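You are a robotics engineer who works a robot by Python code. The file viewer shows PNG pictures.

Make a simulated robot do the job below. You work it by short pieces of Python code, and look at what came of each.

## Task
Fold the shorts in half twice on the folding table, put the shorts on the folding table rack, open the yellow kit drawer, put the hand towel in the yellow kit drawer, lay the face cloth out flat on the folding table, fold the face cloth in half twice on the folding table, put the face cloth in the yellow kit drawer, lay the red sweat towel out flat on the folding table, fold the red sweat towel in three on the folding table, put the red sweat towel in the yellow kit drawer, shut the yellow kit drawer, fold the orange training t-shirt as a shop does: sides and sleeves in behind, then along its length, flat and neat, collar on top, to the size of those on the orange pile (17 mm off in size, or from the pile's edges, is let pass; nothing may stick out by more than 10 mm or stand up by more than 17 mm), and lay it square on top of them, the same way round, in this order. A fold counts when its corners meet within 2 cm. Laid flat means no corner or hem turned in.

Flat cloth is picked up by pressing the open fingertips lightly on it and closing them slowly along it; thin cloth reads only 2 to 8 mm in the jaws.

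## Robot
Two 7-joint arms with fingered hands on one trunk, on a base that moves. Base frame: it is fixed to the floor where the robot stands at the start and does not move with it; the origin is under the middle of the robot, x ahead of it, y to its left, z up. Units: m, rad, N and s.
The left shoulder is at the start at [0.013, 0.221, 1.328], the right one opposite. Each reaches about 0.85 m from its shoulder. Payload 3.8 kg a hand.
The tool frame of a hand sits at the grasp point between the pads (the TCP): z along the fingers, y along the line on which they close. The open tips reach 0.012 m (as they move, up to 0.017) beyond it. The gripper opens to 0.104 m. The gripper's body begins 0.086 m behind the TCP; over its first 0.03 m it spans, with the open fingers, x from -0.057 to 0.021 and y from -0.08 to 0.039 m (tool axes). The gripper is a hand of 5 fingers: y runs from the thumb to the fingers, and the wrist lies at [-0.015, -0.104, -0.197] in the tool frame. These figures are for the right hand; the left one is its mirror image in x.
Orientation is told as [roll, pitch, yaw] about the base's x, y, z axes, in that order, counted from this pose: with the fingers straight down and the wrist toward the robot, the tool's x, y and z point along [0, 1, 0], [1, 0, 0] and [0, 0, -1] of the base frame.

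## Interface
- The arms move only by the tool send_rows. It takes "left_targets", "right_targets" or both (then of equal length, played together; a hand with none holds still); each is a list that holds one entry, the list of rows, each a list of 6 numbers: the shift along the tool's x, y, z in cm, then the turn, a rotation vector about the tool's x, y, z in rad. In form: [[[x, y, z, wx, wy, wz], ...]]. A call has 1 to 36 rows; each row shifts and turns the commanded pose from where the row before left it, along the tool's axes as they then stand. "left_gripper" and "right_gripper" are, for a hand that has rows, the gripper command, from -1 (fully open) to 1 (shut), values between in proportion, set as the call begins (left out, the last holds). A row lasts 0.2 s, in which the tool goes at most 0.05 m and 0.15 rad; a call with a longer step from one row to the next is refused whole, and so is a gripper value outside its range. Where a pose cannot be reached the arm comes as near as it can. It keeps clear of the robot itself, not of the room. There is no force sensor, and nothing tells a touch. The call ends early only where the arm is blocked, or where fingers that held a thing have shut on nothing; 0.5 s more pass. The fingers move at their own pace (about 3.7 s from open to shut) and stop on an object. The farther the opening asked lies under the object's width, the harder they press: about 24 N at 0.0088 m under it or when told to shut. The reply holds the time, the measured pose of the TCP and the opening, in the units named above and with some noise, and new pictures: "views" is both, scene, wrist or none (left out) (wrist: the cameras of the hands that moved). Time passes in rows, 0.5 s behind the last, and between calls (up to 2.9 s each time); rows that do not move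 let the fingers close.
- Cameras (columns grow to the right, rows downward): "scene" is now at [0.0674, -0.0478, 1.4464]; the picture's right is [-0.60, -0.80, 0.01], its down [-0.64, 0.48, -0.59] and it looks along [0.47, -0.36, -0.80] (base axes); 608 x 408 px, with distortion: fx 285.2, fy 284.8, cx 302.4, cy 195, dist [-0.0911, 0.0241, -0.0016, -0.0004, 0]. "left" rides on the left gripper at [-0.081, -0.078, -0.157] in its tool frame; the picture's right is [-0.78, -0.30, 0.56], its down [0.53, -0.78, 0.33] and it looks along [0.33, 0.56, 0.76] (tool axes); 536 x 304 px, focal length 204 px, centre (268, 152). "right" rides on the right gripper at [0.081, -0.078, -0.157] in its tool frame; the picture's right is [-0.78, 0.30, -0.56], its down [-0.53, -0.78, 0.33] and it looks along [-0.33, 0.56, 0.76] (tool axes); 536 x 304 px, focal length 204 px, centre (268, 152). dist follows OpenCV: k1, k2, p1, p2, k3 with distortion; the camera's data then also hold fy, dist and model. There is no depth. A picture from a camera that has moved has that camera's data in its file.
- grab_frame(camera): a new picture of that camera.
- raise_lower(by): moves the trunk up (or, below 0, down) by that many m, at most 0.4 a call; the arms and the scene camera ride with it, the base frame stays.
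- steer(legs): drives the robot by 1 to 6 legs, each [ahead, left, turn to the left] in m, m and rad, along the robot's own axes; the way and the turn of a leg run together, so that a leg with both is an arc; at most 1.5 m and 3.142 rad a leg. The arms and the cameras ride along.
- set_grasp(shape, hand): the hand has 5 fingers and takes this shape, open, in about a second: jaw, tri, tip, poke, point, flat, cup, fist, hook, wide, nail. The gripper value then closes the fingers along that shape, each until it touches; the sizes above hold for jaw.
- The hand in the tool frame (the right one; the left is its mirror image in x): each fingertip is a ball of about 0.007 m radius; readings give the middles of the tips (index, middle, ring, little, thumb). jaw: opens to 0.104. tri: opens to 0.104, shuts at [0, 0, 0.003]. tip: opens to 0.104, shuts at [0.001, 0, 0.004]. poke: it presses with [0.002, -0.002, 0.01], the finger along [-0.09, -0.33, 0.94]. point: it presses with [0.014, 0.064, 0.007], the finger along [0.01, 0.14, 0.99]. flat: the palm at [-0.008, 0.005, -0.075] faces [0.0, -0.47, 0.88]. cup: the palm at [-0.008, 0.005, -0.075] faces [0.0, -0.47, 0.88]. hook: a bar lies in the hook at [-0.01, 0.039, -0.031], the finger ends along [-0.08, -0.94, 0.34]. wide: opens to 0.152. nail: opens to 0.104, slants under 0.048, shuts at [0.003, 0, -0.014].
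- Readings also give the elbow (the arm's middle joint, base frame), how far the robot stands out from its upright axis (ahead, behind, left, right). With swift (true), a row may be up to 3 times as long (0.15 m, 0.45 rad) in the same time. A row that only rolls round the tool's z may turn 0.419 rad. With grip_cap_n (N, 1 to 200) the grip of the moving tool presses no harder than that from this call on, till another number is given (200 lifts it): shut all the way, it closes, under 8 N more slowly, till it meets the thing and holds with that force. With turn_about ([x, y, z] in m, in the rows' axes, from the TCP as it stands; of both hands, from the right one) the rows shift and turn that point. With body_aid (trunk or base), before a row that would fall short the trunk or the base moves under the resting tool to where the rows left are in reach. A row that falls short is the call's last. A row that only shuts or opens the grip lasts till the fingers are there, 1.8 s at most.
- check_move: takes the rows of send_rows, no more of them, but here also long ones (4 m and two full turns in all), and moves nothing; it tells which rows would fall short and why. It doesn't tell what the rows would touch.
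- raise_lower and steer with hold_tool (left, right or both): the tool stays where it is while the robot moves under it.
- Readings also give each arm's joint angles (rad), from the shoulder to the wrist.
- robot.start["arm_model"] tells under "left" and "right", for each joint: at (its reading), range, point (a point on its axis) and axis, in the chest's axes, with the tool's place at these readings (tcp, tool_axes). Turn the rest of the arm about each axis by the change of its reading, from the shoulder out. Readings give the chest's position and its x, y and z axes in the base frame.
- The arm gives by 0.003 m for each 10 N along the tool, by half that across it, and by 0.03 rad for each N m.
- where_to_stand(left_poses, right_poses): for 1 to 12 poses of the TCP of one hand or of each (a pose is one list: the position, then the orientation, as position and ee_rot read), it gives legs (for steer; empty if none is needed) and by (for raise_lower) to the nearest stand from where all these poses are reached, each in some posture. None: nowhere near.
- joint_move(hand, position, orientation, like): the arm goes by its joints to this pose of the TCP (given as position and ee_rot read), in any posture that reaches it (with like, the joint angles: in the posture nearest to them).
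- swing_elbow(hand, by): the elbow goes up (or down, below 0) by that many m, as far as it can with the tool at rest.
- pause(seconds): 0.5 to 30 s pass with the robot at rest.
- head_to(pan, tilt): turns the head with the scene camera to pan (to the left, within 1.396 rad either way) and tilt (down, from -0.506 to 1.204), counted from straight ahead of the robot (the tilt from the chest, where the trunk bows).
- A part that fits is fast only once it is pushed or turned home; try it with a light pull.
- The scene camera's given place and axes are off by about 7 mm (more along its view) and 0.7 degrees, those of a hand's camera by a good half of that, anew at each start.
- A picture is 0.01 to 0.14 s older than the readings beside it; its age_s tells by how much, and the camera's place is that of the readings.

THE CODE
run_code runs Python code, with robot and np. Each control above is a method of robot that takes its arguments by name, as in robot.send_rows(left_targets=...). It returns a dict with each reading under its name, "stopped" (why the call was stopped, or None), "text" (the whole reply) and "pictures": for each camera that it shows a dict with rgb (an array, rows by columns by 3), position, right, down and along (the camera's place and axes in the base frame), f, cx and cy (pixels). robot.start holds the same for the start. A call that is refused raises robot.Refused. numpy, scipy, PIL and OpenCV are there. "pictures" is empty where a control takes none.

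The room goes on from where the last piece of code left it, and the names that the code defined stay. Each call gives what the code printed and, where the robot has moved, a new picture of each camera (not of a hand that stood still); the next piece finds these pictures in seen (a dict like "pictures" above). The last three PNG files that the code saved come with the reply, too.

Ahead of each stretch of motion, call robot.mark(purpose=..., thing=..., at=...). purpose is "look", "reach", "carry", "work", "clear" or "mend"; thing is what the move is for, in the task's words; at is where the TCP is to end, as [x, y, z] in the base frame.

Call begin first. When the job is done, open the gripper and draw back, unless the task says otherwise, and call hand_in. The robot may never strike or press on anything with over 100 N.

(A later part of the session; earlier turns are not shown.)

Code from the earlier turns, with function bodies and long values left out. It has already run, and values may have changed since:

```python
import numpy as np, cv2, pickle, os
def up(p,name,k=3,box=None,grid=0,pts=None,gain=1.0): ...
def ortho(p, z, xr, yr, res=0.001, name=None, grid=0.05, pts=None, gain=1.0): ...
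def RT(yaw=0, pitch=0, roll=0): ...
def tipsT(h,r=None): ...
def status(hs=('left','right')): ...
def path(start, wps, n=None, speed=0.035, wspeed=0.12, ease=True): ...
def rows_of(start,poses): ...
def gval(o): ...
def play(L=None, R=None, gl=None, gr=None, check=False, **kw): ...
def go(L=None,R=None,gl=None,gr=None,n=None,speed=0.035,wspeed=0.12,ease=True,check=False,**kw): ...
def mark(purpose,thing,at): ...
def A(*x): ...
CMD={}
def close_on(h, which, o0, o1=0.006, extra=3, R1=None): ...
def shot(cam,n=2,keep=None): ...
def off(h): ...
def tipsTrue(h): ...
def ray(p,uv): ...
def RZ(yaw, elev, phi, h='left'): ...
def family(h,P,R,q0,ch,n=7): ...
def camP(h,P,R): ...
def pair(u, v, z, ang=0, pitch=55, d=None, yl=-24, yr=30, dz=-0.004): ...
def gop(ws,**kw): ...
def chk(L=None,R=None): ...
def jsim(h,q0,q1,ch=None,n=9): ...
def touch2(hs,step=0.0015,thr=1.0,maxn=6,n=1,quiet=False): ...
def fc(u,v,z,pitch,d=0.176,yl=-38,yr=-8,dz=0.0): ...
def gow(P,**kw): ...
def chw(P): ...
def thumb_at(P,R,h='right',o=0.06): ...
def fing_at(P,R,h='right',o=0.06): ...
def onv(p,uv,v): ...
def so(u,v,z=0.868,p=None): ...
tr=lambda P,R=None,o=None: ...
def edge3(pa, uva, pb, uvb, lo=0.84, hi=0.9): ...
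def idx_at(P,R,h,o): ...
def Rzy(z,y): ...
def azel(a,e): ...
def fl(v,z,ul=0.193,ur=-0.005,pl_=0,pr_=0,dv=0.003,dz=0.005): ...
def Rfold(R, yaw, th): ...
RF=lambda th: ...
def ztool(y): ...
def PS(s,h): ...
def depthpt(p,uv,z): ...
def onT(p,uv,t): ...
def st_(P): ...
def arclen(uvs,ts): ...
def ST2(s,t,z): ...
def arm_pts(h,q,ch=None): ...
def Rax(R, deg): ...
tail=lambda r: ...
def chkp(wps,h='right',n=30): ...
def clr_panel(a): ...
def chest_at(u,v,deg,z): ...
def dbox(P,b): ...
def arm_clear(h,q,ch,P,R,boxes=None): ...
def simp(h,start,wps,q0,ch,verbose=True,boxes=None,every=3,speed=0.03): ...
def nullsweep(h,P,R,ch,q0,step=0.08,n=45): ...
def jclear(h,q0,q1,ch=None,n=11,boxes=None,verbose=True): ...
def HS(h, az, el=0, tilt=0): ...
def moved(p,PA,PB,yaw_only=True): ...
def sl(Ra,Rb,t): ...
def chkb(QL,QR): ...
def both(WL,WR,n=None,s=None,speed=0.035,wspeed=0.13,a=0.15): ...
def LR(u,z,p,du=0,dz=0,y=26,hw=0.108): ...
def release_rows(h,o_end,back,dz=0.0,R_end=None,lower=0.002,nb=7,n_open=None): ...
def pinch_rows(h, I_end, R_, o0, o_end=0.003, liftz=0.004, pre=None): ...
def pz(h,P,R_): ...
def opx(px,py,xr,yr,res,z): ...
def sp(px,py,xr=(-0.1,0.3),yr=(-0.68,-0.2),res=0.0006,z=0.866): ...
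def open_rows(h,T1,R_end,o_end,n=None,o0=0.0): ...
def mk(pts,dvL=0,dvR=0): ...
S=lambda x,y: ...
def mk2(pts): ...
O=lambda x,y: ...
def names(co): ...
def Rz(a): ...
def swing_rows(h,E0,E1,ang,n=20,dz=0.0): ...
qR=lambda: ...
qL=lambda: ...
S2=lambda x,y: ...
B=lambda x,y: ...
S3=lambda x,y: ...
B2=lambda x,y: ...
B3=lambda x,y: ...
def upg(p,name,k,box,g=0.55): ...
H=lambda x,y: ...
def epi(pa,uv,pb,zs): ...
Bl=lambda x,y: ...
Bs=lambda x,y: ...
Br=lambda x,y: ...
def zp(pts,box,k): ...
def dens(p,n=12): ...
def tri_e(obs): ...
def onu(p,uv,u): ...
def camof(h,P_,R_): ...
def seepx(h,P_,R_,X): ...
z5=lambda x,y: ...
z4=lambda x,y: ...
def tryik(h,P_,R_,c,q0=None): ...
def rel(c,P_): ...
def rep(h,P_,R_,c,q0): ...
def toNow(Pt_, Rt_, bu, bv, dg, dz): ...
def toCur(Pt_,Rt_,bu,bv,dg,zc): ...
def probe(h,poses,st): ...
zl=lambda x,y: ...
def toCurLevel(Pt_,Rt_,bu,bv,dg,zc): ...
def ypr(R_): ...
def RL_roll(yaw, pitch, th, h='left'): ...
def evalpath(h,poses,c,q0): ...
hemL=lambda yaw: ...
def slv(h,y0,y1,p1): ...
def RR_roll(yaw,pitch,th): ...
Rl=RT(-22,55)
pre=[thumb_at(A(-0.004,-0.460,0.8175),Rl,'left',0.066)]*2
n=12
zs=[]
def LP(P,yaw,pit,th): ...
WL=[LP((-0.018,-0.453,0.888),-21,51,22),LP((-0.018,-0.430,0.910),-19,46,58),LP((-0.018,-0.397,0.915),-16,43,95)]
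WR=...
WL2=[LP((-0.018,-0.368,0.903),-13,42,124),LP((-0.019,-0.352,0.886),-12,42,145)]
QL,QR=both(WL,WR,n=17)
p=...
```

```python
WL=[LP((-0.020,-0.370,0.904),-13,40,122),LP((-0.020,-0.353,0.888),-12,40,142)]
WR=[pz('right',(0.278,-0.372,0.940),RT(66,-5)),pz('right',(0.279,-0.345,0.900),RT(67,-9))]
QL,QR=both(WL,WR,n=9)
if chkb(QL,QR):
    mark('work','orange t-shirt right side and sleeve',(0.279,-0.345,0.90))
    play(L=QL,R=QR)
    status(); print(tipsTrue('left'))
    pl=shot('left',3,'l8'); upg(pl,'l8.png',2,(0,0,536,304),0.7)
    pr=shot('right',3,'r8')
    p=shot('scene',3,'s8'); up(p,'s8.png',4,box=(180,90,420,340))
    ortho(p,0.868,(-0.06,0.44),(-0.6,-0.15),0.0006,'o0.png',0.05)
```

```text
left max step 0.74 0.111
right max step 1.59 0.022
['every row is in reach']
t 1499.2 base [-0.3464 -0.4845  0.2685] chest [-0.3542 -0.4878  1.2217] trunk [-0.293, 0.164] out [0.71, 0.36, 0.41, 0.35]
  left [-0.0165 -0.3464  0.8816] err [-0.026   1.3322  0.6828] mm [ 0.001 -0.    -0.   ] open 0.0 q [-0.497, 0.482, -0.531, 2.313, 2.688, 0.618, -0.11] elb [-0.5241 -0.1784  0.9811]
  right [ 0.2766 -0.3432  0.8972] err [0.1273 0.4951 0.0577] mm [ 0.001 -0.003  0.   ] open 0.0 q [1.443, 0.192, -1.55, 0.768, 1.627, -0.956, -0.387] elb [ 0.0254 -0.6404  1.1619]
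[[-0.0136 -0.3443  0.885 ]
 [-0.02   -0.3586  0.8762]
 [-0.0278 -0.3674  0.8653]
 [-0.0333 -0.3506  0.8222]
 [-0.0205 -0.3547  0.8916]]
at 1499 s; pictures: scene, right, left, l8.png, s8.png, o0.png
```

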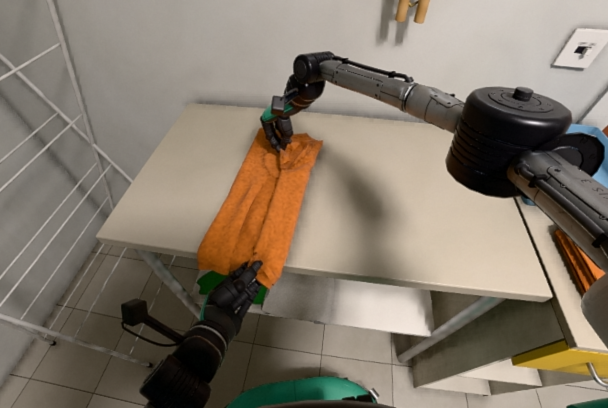

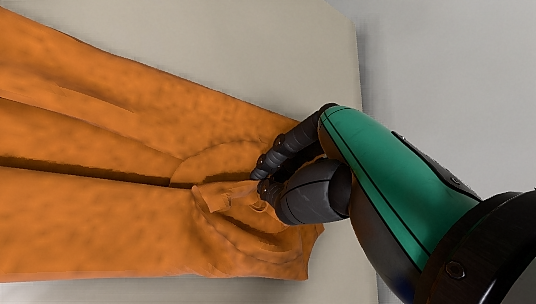

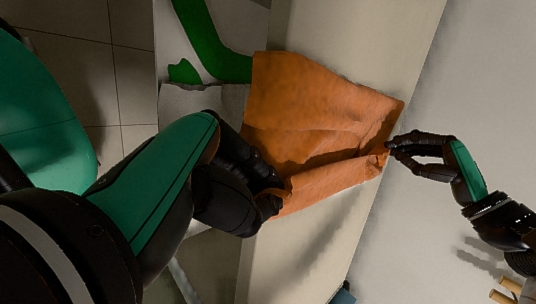

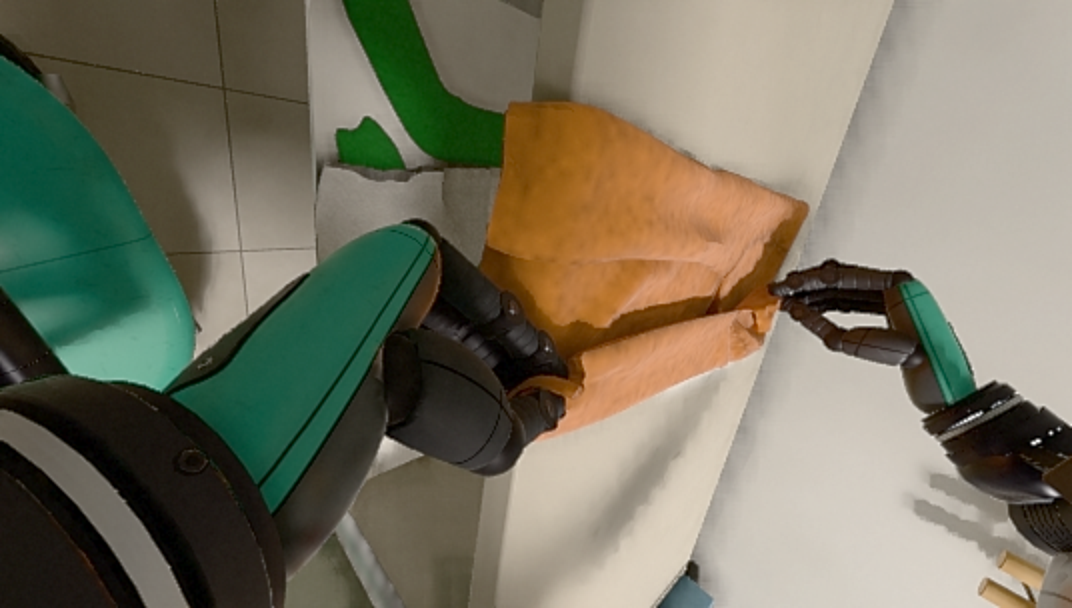

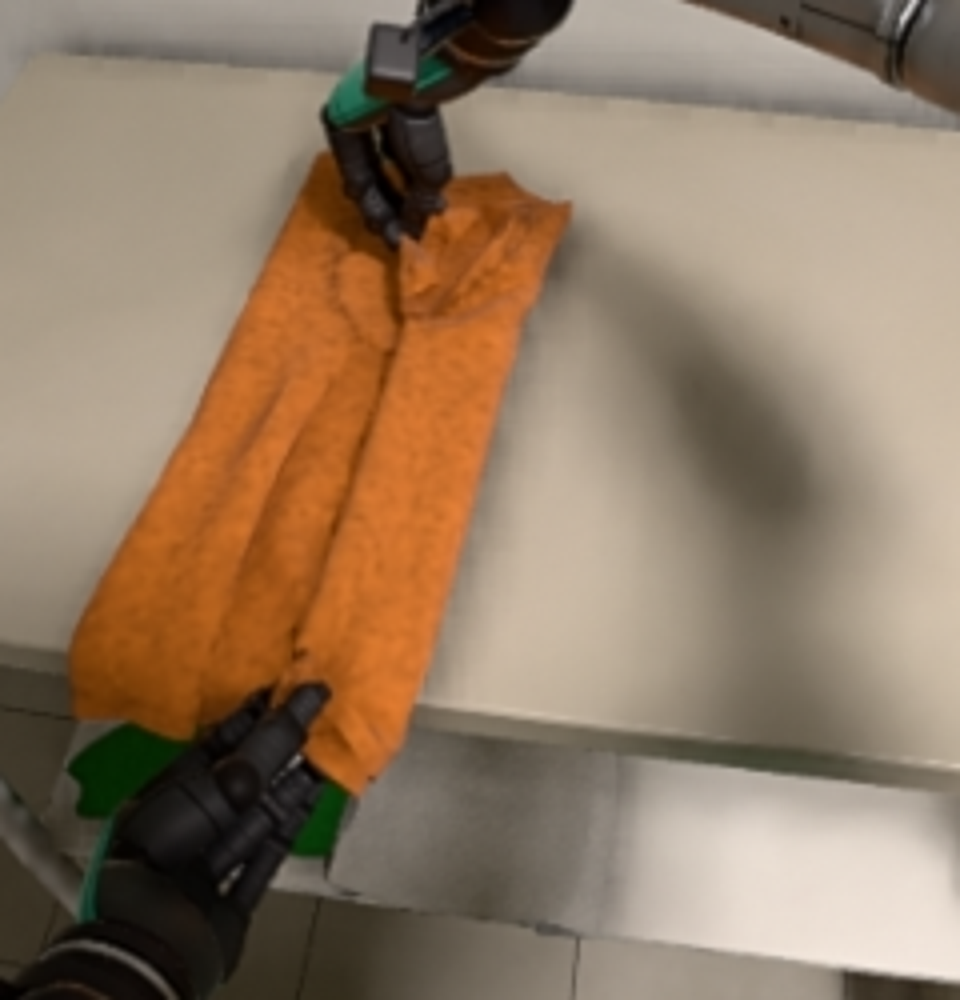

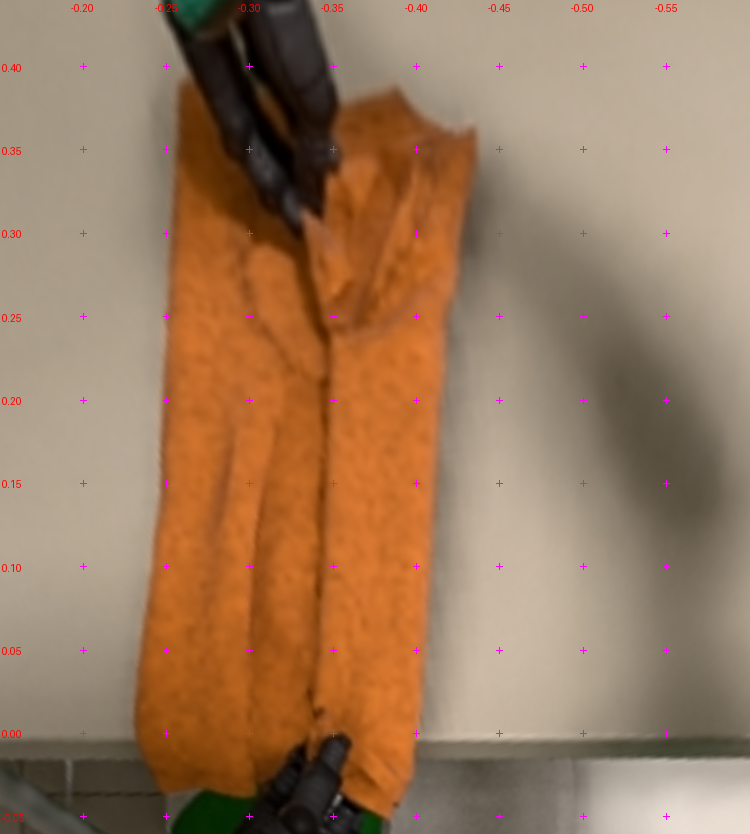

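```python
pr=shot('right',5,'r8'); upg(pr,'r8.png',6,(170,140,340,300),0.8)
upg(p,'s8.png',11,(255,120,335,190),0.9)
upg(pl,'l8.png',8,(320,100,420,200),0.8)
```

```text
at 1499 s; pictures: r8.png, s8.png, l8.png
```

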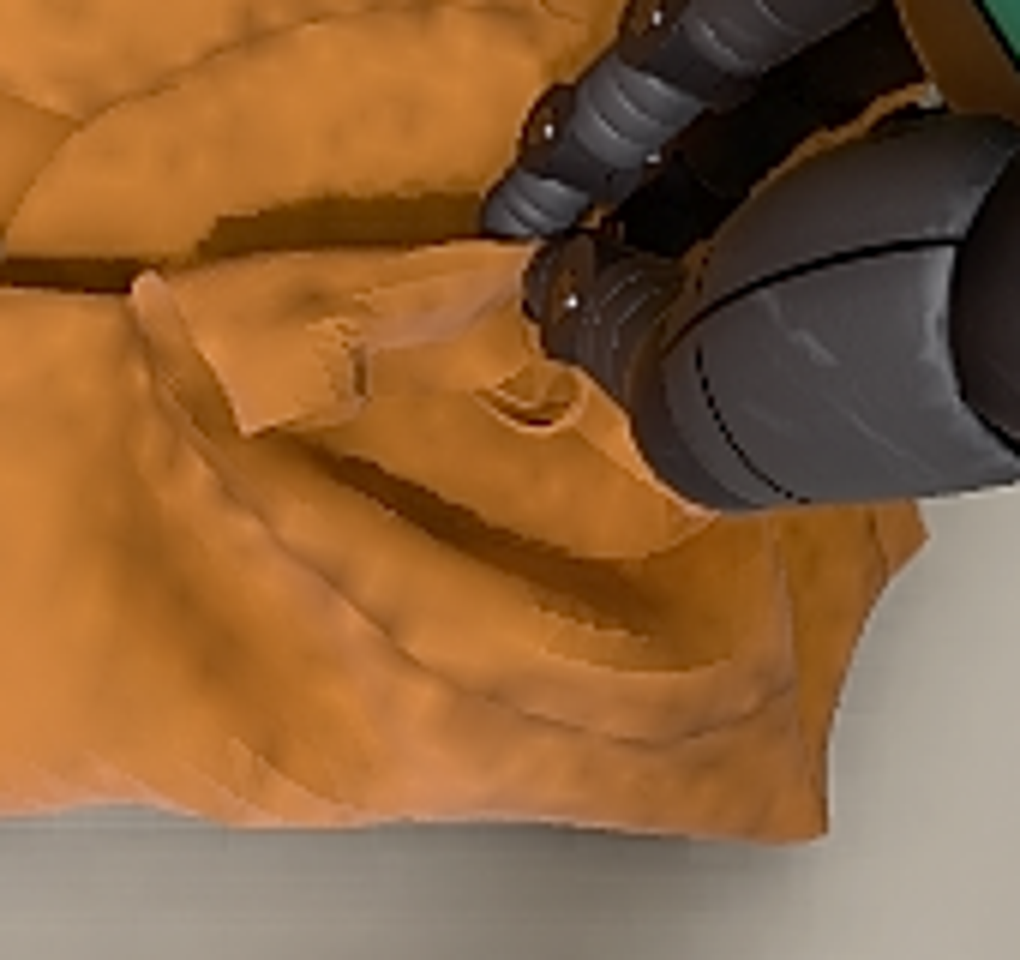

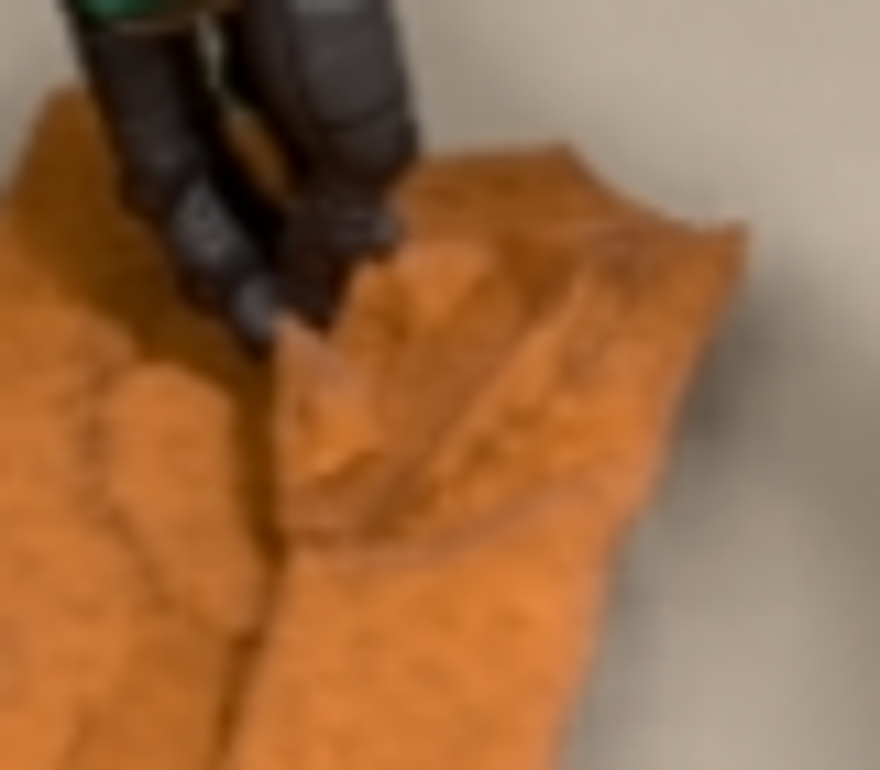

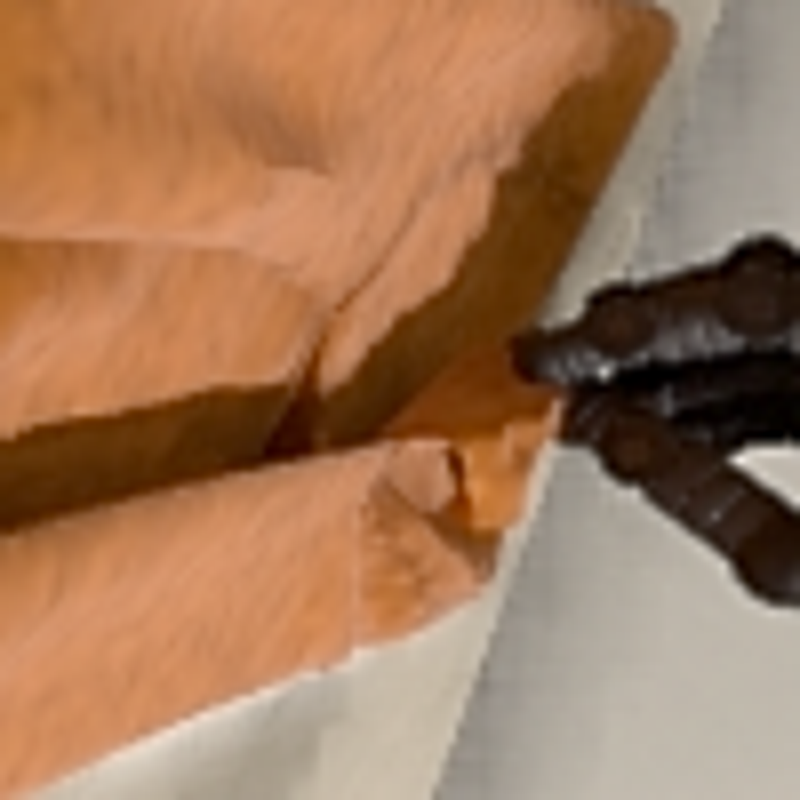

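```python
ok=False
for yw in (88,82,76,70):
    W=[pz('right',(0.263,-0.326,0.895),RT(yw,-4))]
    if chkp(W,'right'): ok=True; break
print(yw)
if ok:
    mark('work','orange t-shirt right sleeve',(0.263,-0.326,0.895))
    go(R=W,n=6)
    status(('right',))
    pr=shot('right',4,'r8'); upg(pr,'r8.png',5,(160,120,360,300),0.8)
    p=shot('scene',3,'s8'); upg(p,'s8.png',11,(250,115,335,190),0.9)
    ortho(p,0.868,(-0.06,0.44),(-0.6,-0.15),0.0006,'o0.png',0.05)
```

```text
3 every row is in reach
88
t 1500.9 base [-0.3464 -0.4845  0.2685] chest [-0.3543 -0.4879  1.2217] trunk [-0.293, 0.164] out [0.7, 0.36, 0.41, 0.35]
  right [ 0.2595 -0.3237  0.8916] err [-0.0924  0.9365  0.0995] mm [-0.002 -0.003 -0.001] open 0.0 q [1.381, 0.117, -1.405, 0.625, 1.756, -1.044, -0.913] elb [ 0.019  -0.6201  1.148 ]
at 1501 s; pictures: scene, right, r8.png, s8.png, o0.png
```

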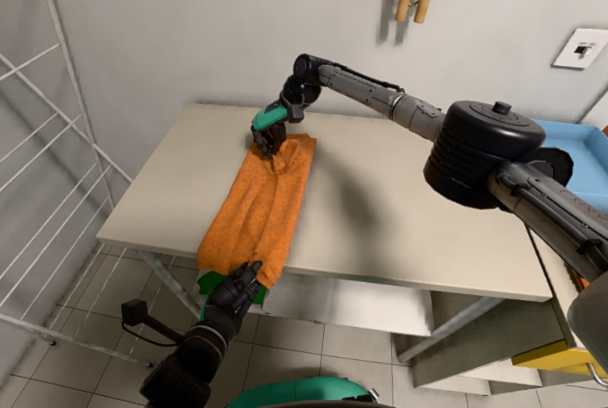

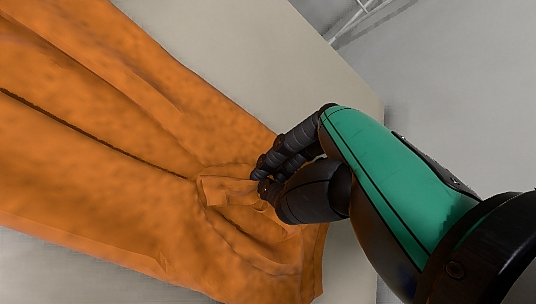

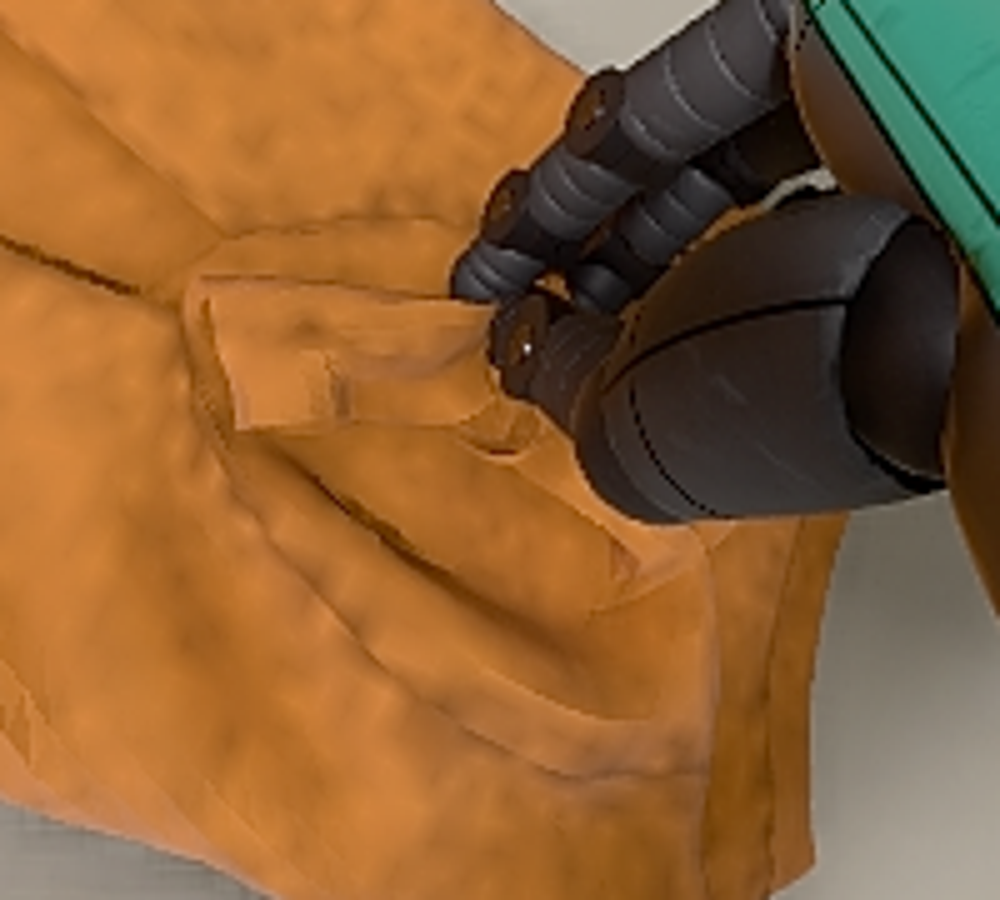

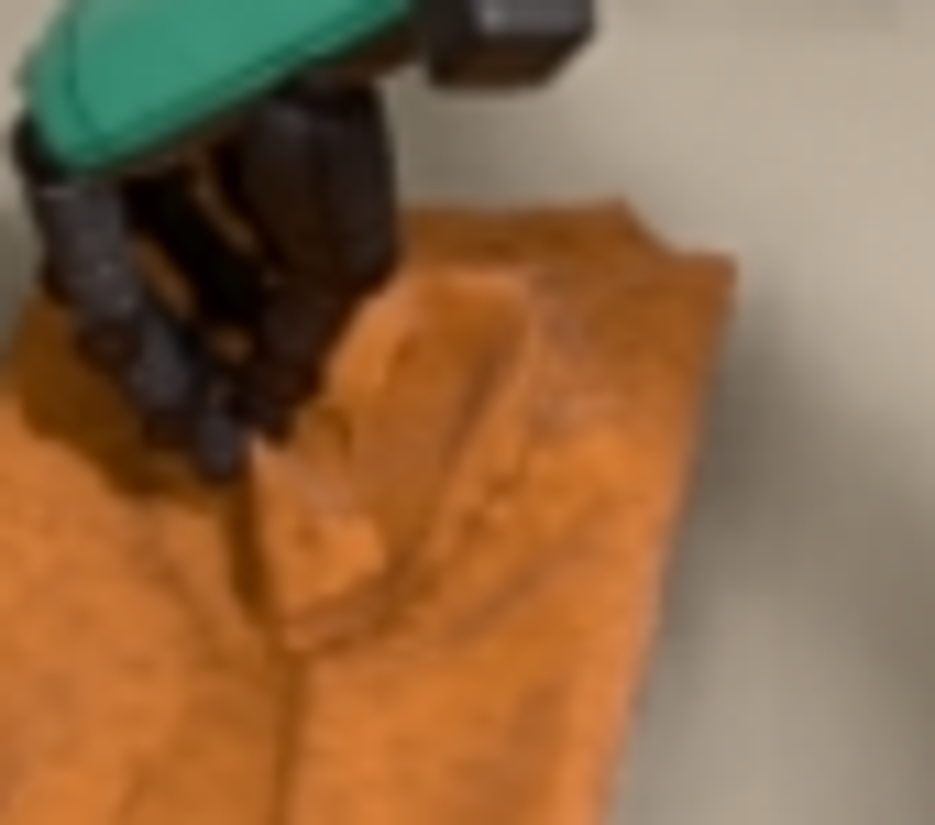

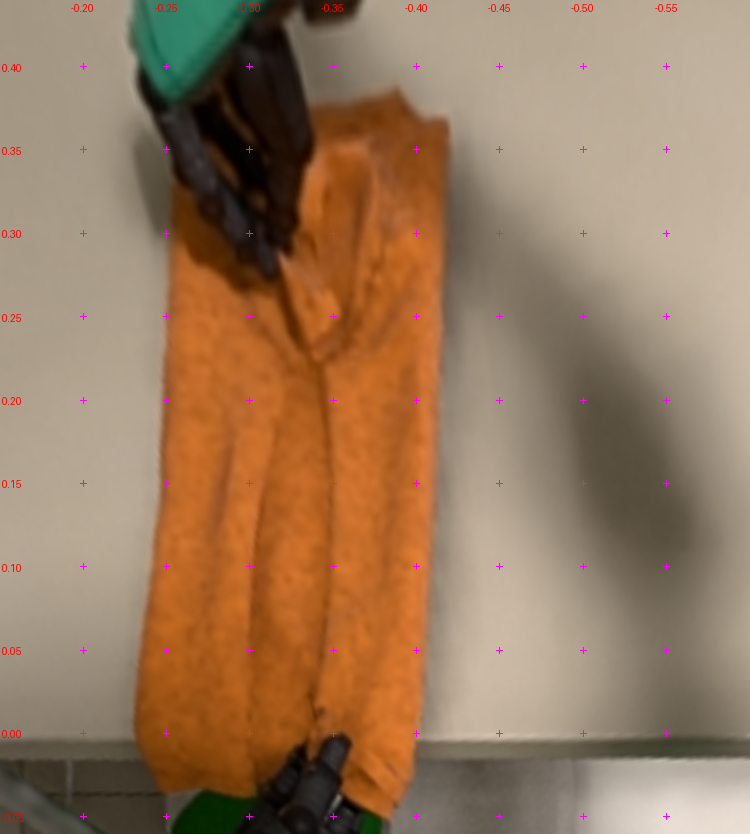

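```python
mark('work','orange t-shirt right hem corner',(-0.027,-0.341,0.879))
WL=[LP((-0.030,-0.347,0.884),-12,40,146)]
WR=[pz('right',(0.266,-0.327,0.891),RT(88,-4))]
QL,QR=both(WL,WR,n=4)
if chkb(QL,QR):
    play(L=QL,R=QR)
    status()
    p=shot('scene',3,'s8'); ortho(p,0.868,(-0.06,0.44),(-0.6,-0.15),0.0006,'o0.png',0.05)
    pl=shot('left',3,'l8'); upg(pl,'l8.png',4,(200,30,440,260),0.7)
```

```text
left max step 0.37 0.021
right max step 0.15 0.0
['every row is in reach']
t 1502.0 base [-0.3464 -0.4845  0.2685] chest [-0.3545 -0.488   1.2217] trunk [-0.293, 0.164] out [0.7, 0.36, 0.41, 0.35]
  left [-0.0274 -0.3405  0.877 ] err [-0.6928  1.4242  0.4418] mm [-0.    -0.002  0.001] open 0.0 q [-0.553, 0.483, -0.497, 2.321, 2.695, 0.574, -0.058] elb [-0.5367 -0.1804  0.9891]
  right [ 0.2618 -0.3251  0.8874] err [-0.7448  0.6245 -0.2016] mm [-0.002 -0.004 -0.003] open 0.0 q [1.375, 0.099, -1.398, 0.586, 1.759, -1.045, -0.939] elb [ 0.0164 -0.6155  1.1459]
at 1502 s; pictures: scene, right, left, o0.png, l8.png
```

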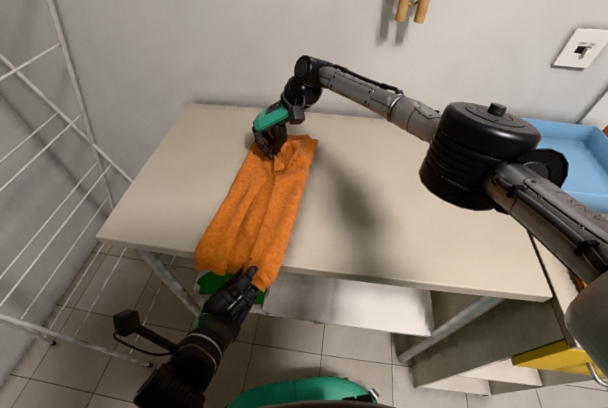

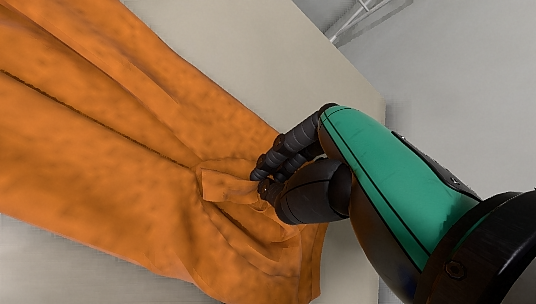

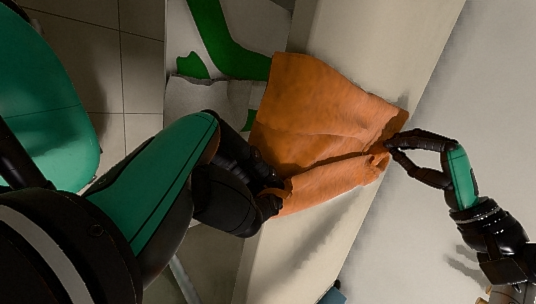

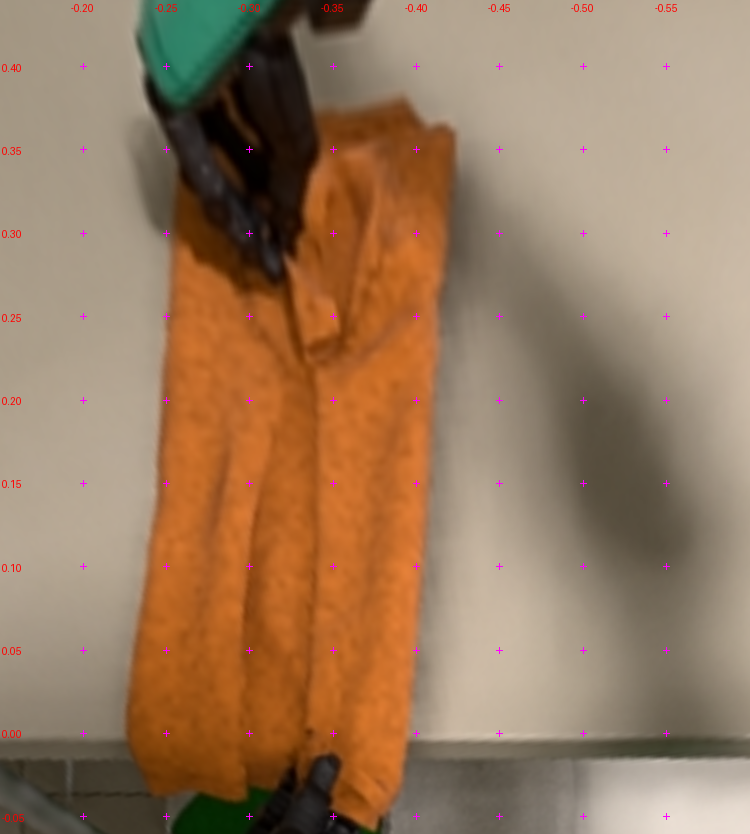

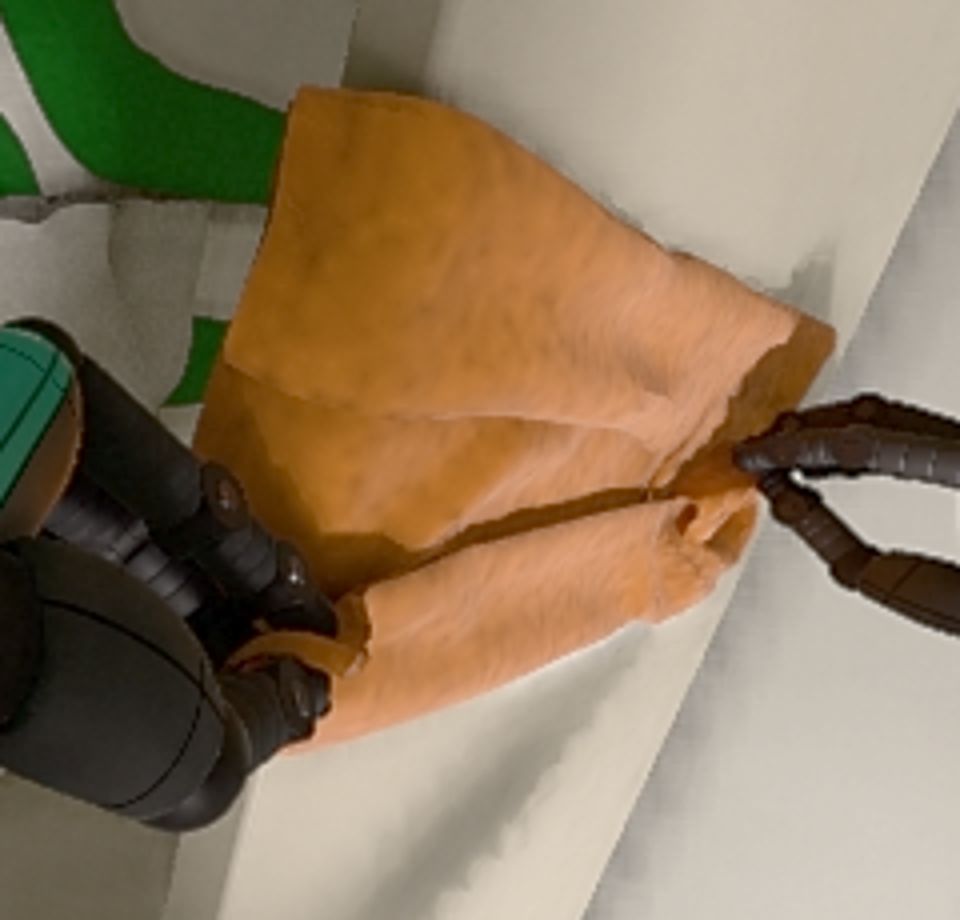

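```python
P_,R_=CMD['left']
rows=[(P_+A(0,0,0.001*k)+R_@A(0,-0.0022*k,0),R_) for k in range(1,5)]
Pe=rows[-1][0]
rows+=path(rows[-1],[(Pe+A(-0.028,0.012,-0.002),RL_roll(-20,40,144)),(Pe+A(-0.045,0.045,0.004),RL_roll(-30,42,130))],n=7)
t=robot.check_move(left_targets=[rows_of(CMD['left'],rows).tolist()])['text']; print(t.split('\n')[0])
if 'every row' in t:
    mark('clear','orange t-shirt right hem corner',rows[-1][0]+off('left'))
    play(L=rows,gl=gval(0.026))
    status(); print(tipsTrue('left'))
    p=shot('scene',3,'s8'); ortho(p,0.868,(-0.1,0.44),(-0.6,-0.15),0.0006,'o0.png',0.05)
    pl=shot('left',3,'l8'); upg(pl,'l8.png',4,(200,30,440,260),0.7)
```

```text
every row is in reach
t 1504.8 base [-0.3464 -0.4845  0.2685] chest [-0.3544 -0.4877  1.2223] trunk [-0.293, 0.164] out [0.7, 0.36, 0.56, 0.35]
  left [-0.0742 -0.2998  0.8918] err [-0.3145  1.1388 -0.2832] mm [ 0.     0.    -0.001] open 0.0274 q [-0.661, 1.107, -0.312, 2.368, 2.494, 0.246, 0.293] elb [-0.5127 -0.0353  1.098 ]
  right [ 0.2627 -0.3254  0.8872] err [ 0.2067  0.2578 -0.4016] mm [-0.002 -0.004 -0.003] open 0.0 q [1.374, 0.094, -1.398, 0.574, 1.761, -1.045, -0.946] elb [ 0.0159 -0.6132  1.1469]
[[-0.0584 -0.2915  0.8807]
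 [-0.0674 -0.2982  0.8694]
 [-0.0784 -0.3033  0.8581]
 [-0.0951 -0.2976  0.8448]
 [-0.0853 -0.3118  0.9046]]
at 1505 s; pictures: scene, left, o0.png, l8.png
```

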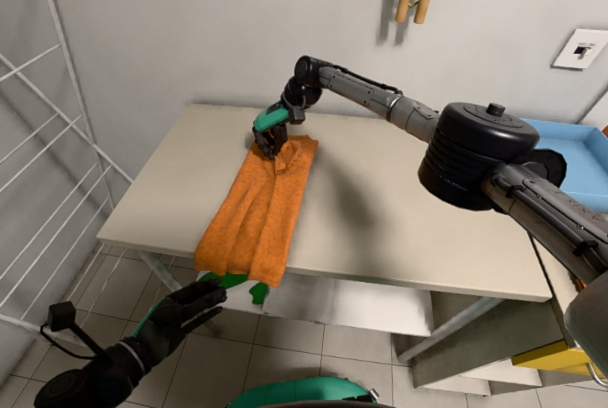

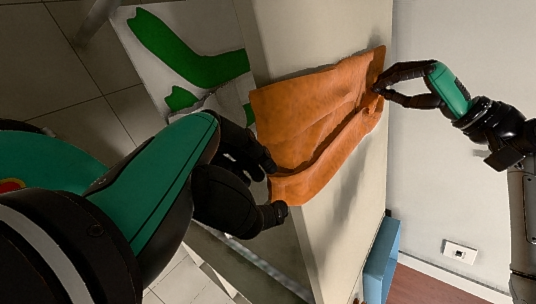

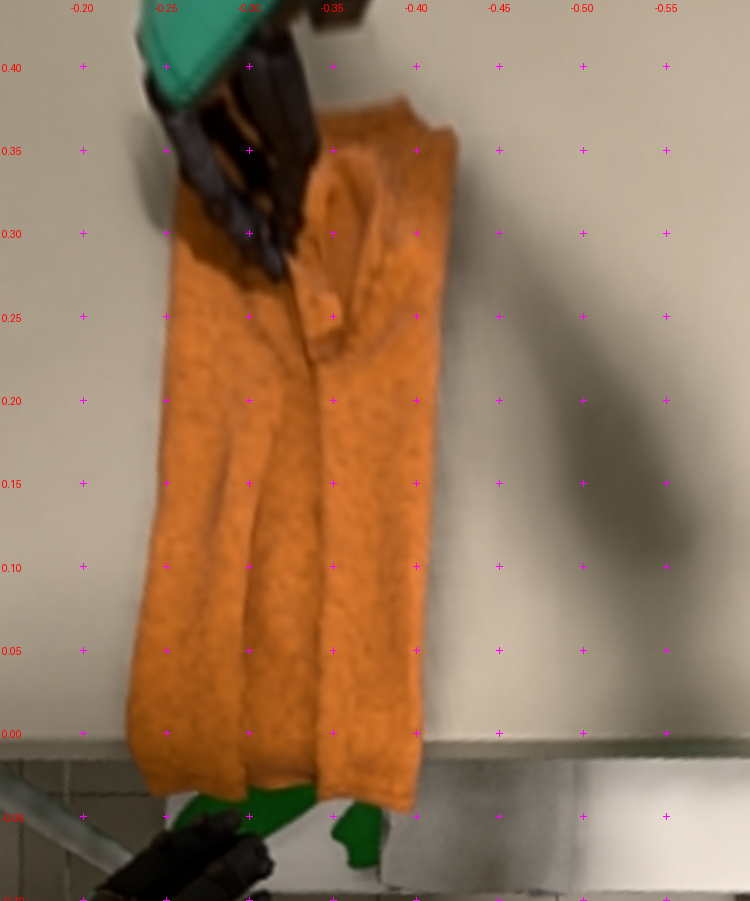

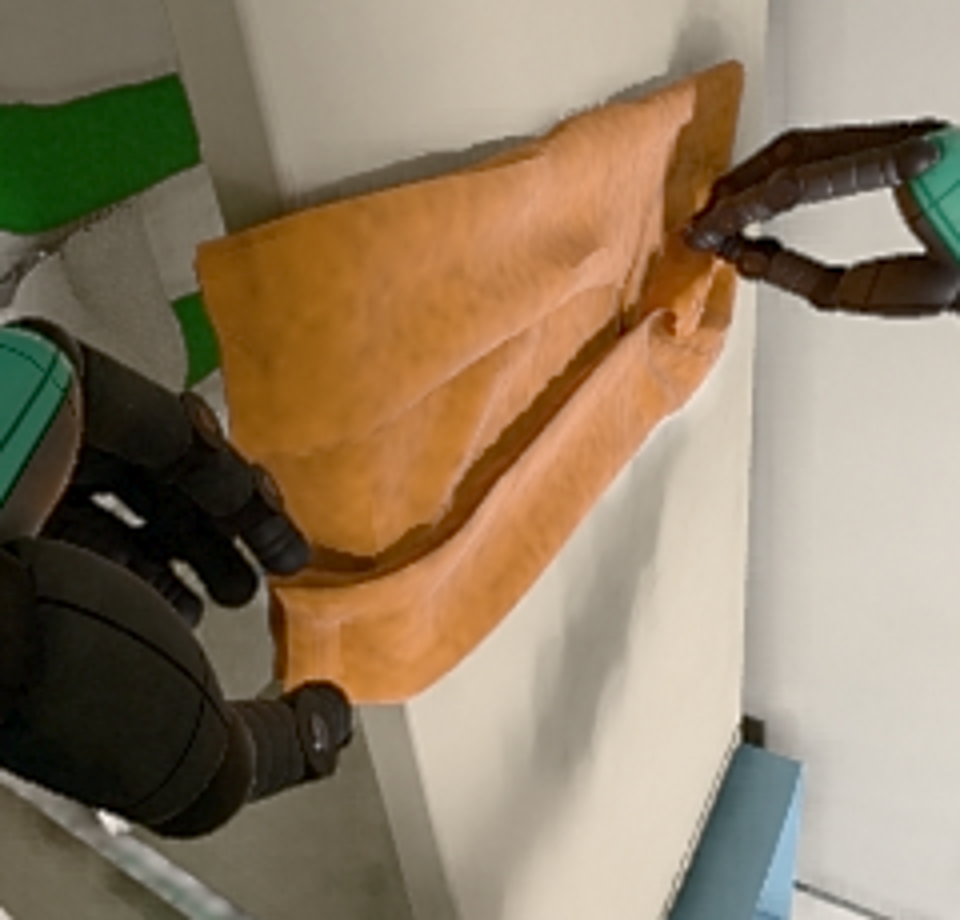

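```python
oR=0.034
rows=open_rows('right',(0,0,0.0),RT(80,4),oR)
T0=tipsTrue('right')[4]; print(T0)
rows+=path(rows[-1],[thumb_at(A(T0[0],T0[1]-0.004,0.903),RT(76,8),'right',oR),thumb_at(A(0.256,-0.360,0.906),RT(72,12),'right',oR)],n=6)
QL=path(CMD['left'],[(A(-0.07,-0.25,0.91),RL_roll(-28,46,70)),pz('left',(-0.04,-0.22,0.93),RL_roll(-26,45,20))],n=len(rows)+4)
rows+=[rows[-1]]*4
if chkb(QL,rows):
    mark('clear','orange t-shirt right sleeve',rows[-1][0]+off('right'))
    play(L=QL,R=rows,gr=gval(oR))
    status(); print(tipsTrue('right'))
    pr=shot('right',4,'r8'); upg(pr,'r8.png',5,(160,120,360,300),0.8)
    p=shot('scene',3,'s8'); upg(p,'s8.png',11,(250,115,335,190),0.9)
    pl=shot('left',3,'l8'); up(pl,'l8.png',2)
```

```text
[ 0.2669 -0.3247  0.8916]
left max step 0.8 0.132
right max step 1.56 0.044
['every row is in reach']
t 1508.8 base [-0.3464 -0.4845  0.2685] chest [-0.3543 -0.4877  1.2218] trunk [-0.293, 0.164] out [0.69, 0.36, 0.45, 0.4]
  left [-0.0395 -0.2187  0.9315] err [-0.3673  1.1173  0.2488] mm [ 0.002 -0.005  0.002] open 0.0274 q [-0.651, 0.532, 0.23, 2.293, 1.794, -0.499, -0.946] elb [-0.5531 -0.1532  1.0141]
  right [ 0.2593 -0.335   0.9097] err [-0.4967  0.9177 -0.4661] mm [-0.001 -0.002  0.   ] open 0.0356 q [1.318, 0.478, -1.456, 1.173, 1.695, -0.627, -0.504] elb [ 0.022  -0.726   1.1361]
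[[ 0.2641 -0.3107  0.9131]
 [ 0.2799 -0.3158  0.9142]
 [ 0.2965 -0.3225  0.9178]
 [ 0.31   -0.3283  0.9298]
 [ 0.2554 -0.3588  0.905 ]]
at 1509 s; pictures: scene, right, left, r8.png, s8.png, l8.png
```

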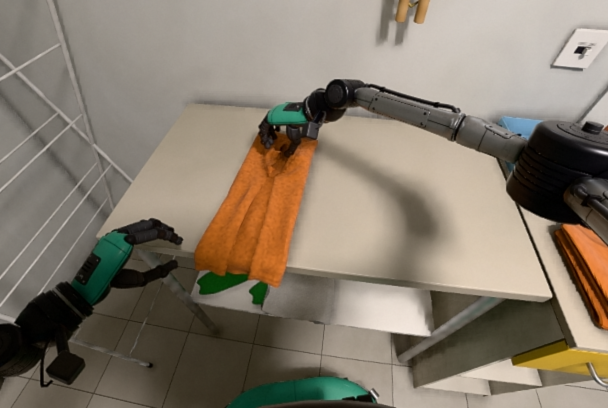

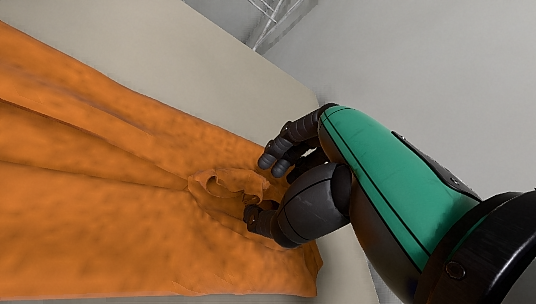

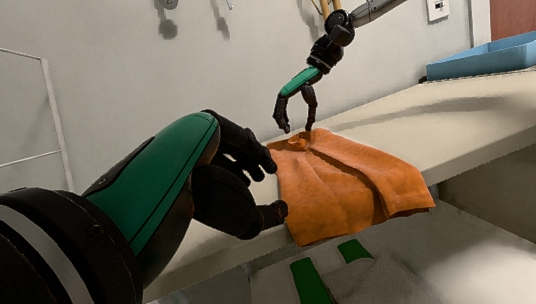

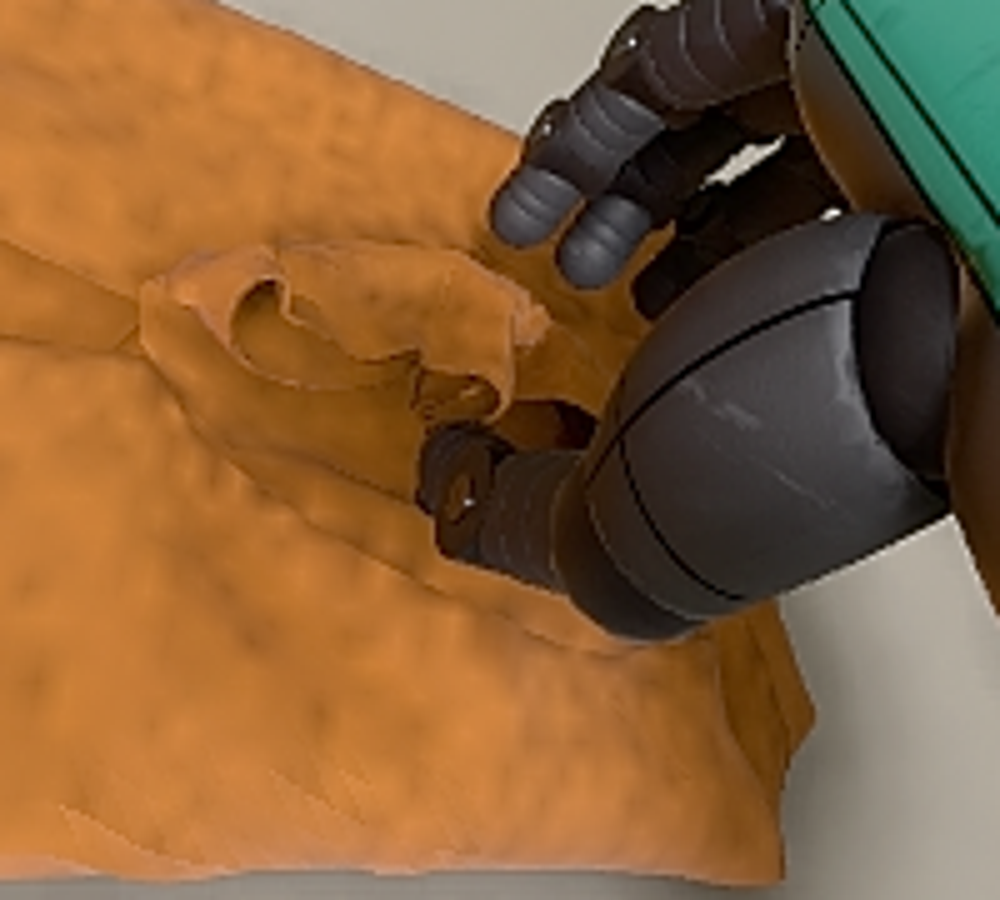

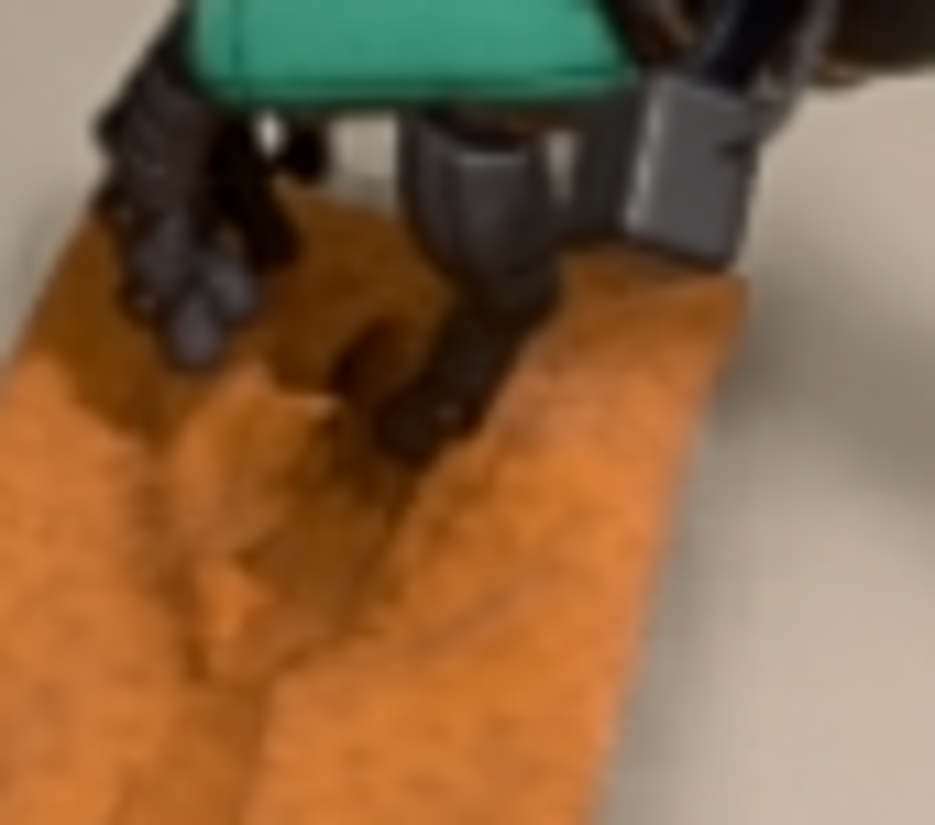

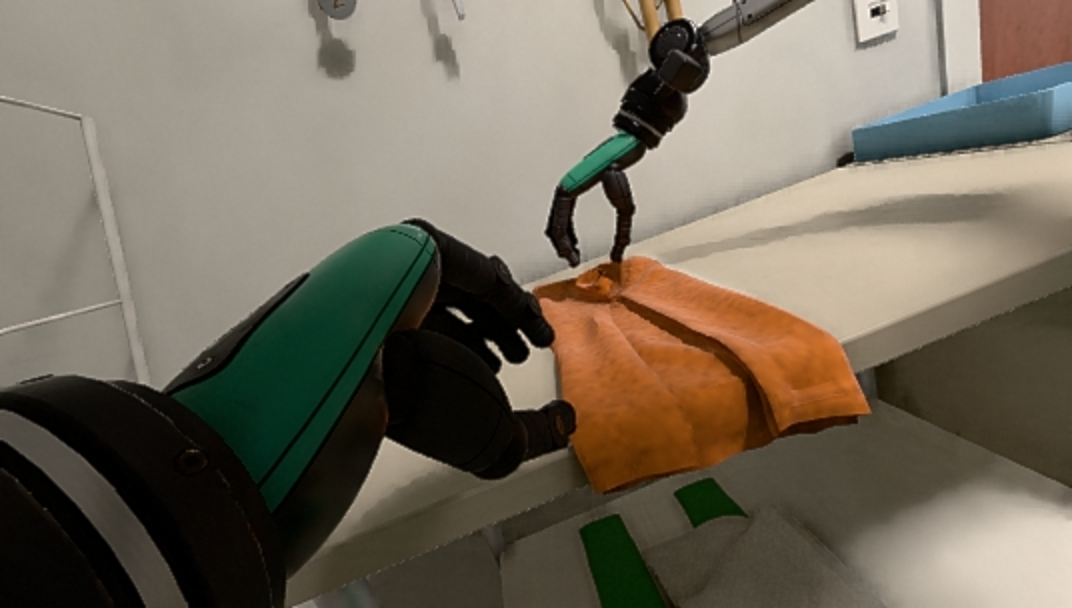

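```python
oR=0.034
W=[thumb_at(A(0.264,-0.352,0.893),RT(71,14),'right',oR),thumb_at(A(0.266,-0.345,0.8855),RT(70,15),'right',oR),thumb_at(A(0.263,-0.318,0.8855),RT(70,15),'right',oR),thumb_at(A(0.258,-0.288,0.8835),RT(70,14),'right',oR)]
if chkp(W,'right'):
    mark('work','orange t-shirt right cuff',W[-1][0]+off('right'))
    go(R=W,n=12)
    status(('right',)); print(tipsTrue('right'))
    pr=shot('right',4,'r8'); upg(pr,'r8.png',5,(160,120,360,304),0.8)
    p=shot('scene',3,'s8'); upg(p,'s8.png',11,(240,115,325,190),0.9)
    pl=shot('left',3,'l8'); upg(pl,'l8.png',9,(250,100,350,180),0.8)
```

```text
3 every row is in reach
t 1511.6 base [-0.3464 -0.4845  0.2685] chest [-0.3541 -0.4877  1.2211] trunk [-0.293, 0.164] out [0.71, 0.36, 0.45, 0.35]
  right [ 0.2633 -0.2633  0.8891] err [-0.0327  1.3246 -0.1232] mm [ 0.003 -0.001  0.001] open 0.0356 q [1.304, 0.234, -1.475, 0.915, 1.703, -0.543, -0.52] elb [ 0.0189 -0.6554  1.124 ]
[[ 0.2693 -0.2391  0.8938]
 [ 0.2849 -0.2449  0.895 ]
 [ 0.3012 -0.2522  0.8984]
 [ 0.3144 -0.259   0.9103]
 [ 0.2591 -0.2866  0.8838]]
at 1512 s; pictures: scene, right, r8.png, s8.png, l8.png
```

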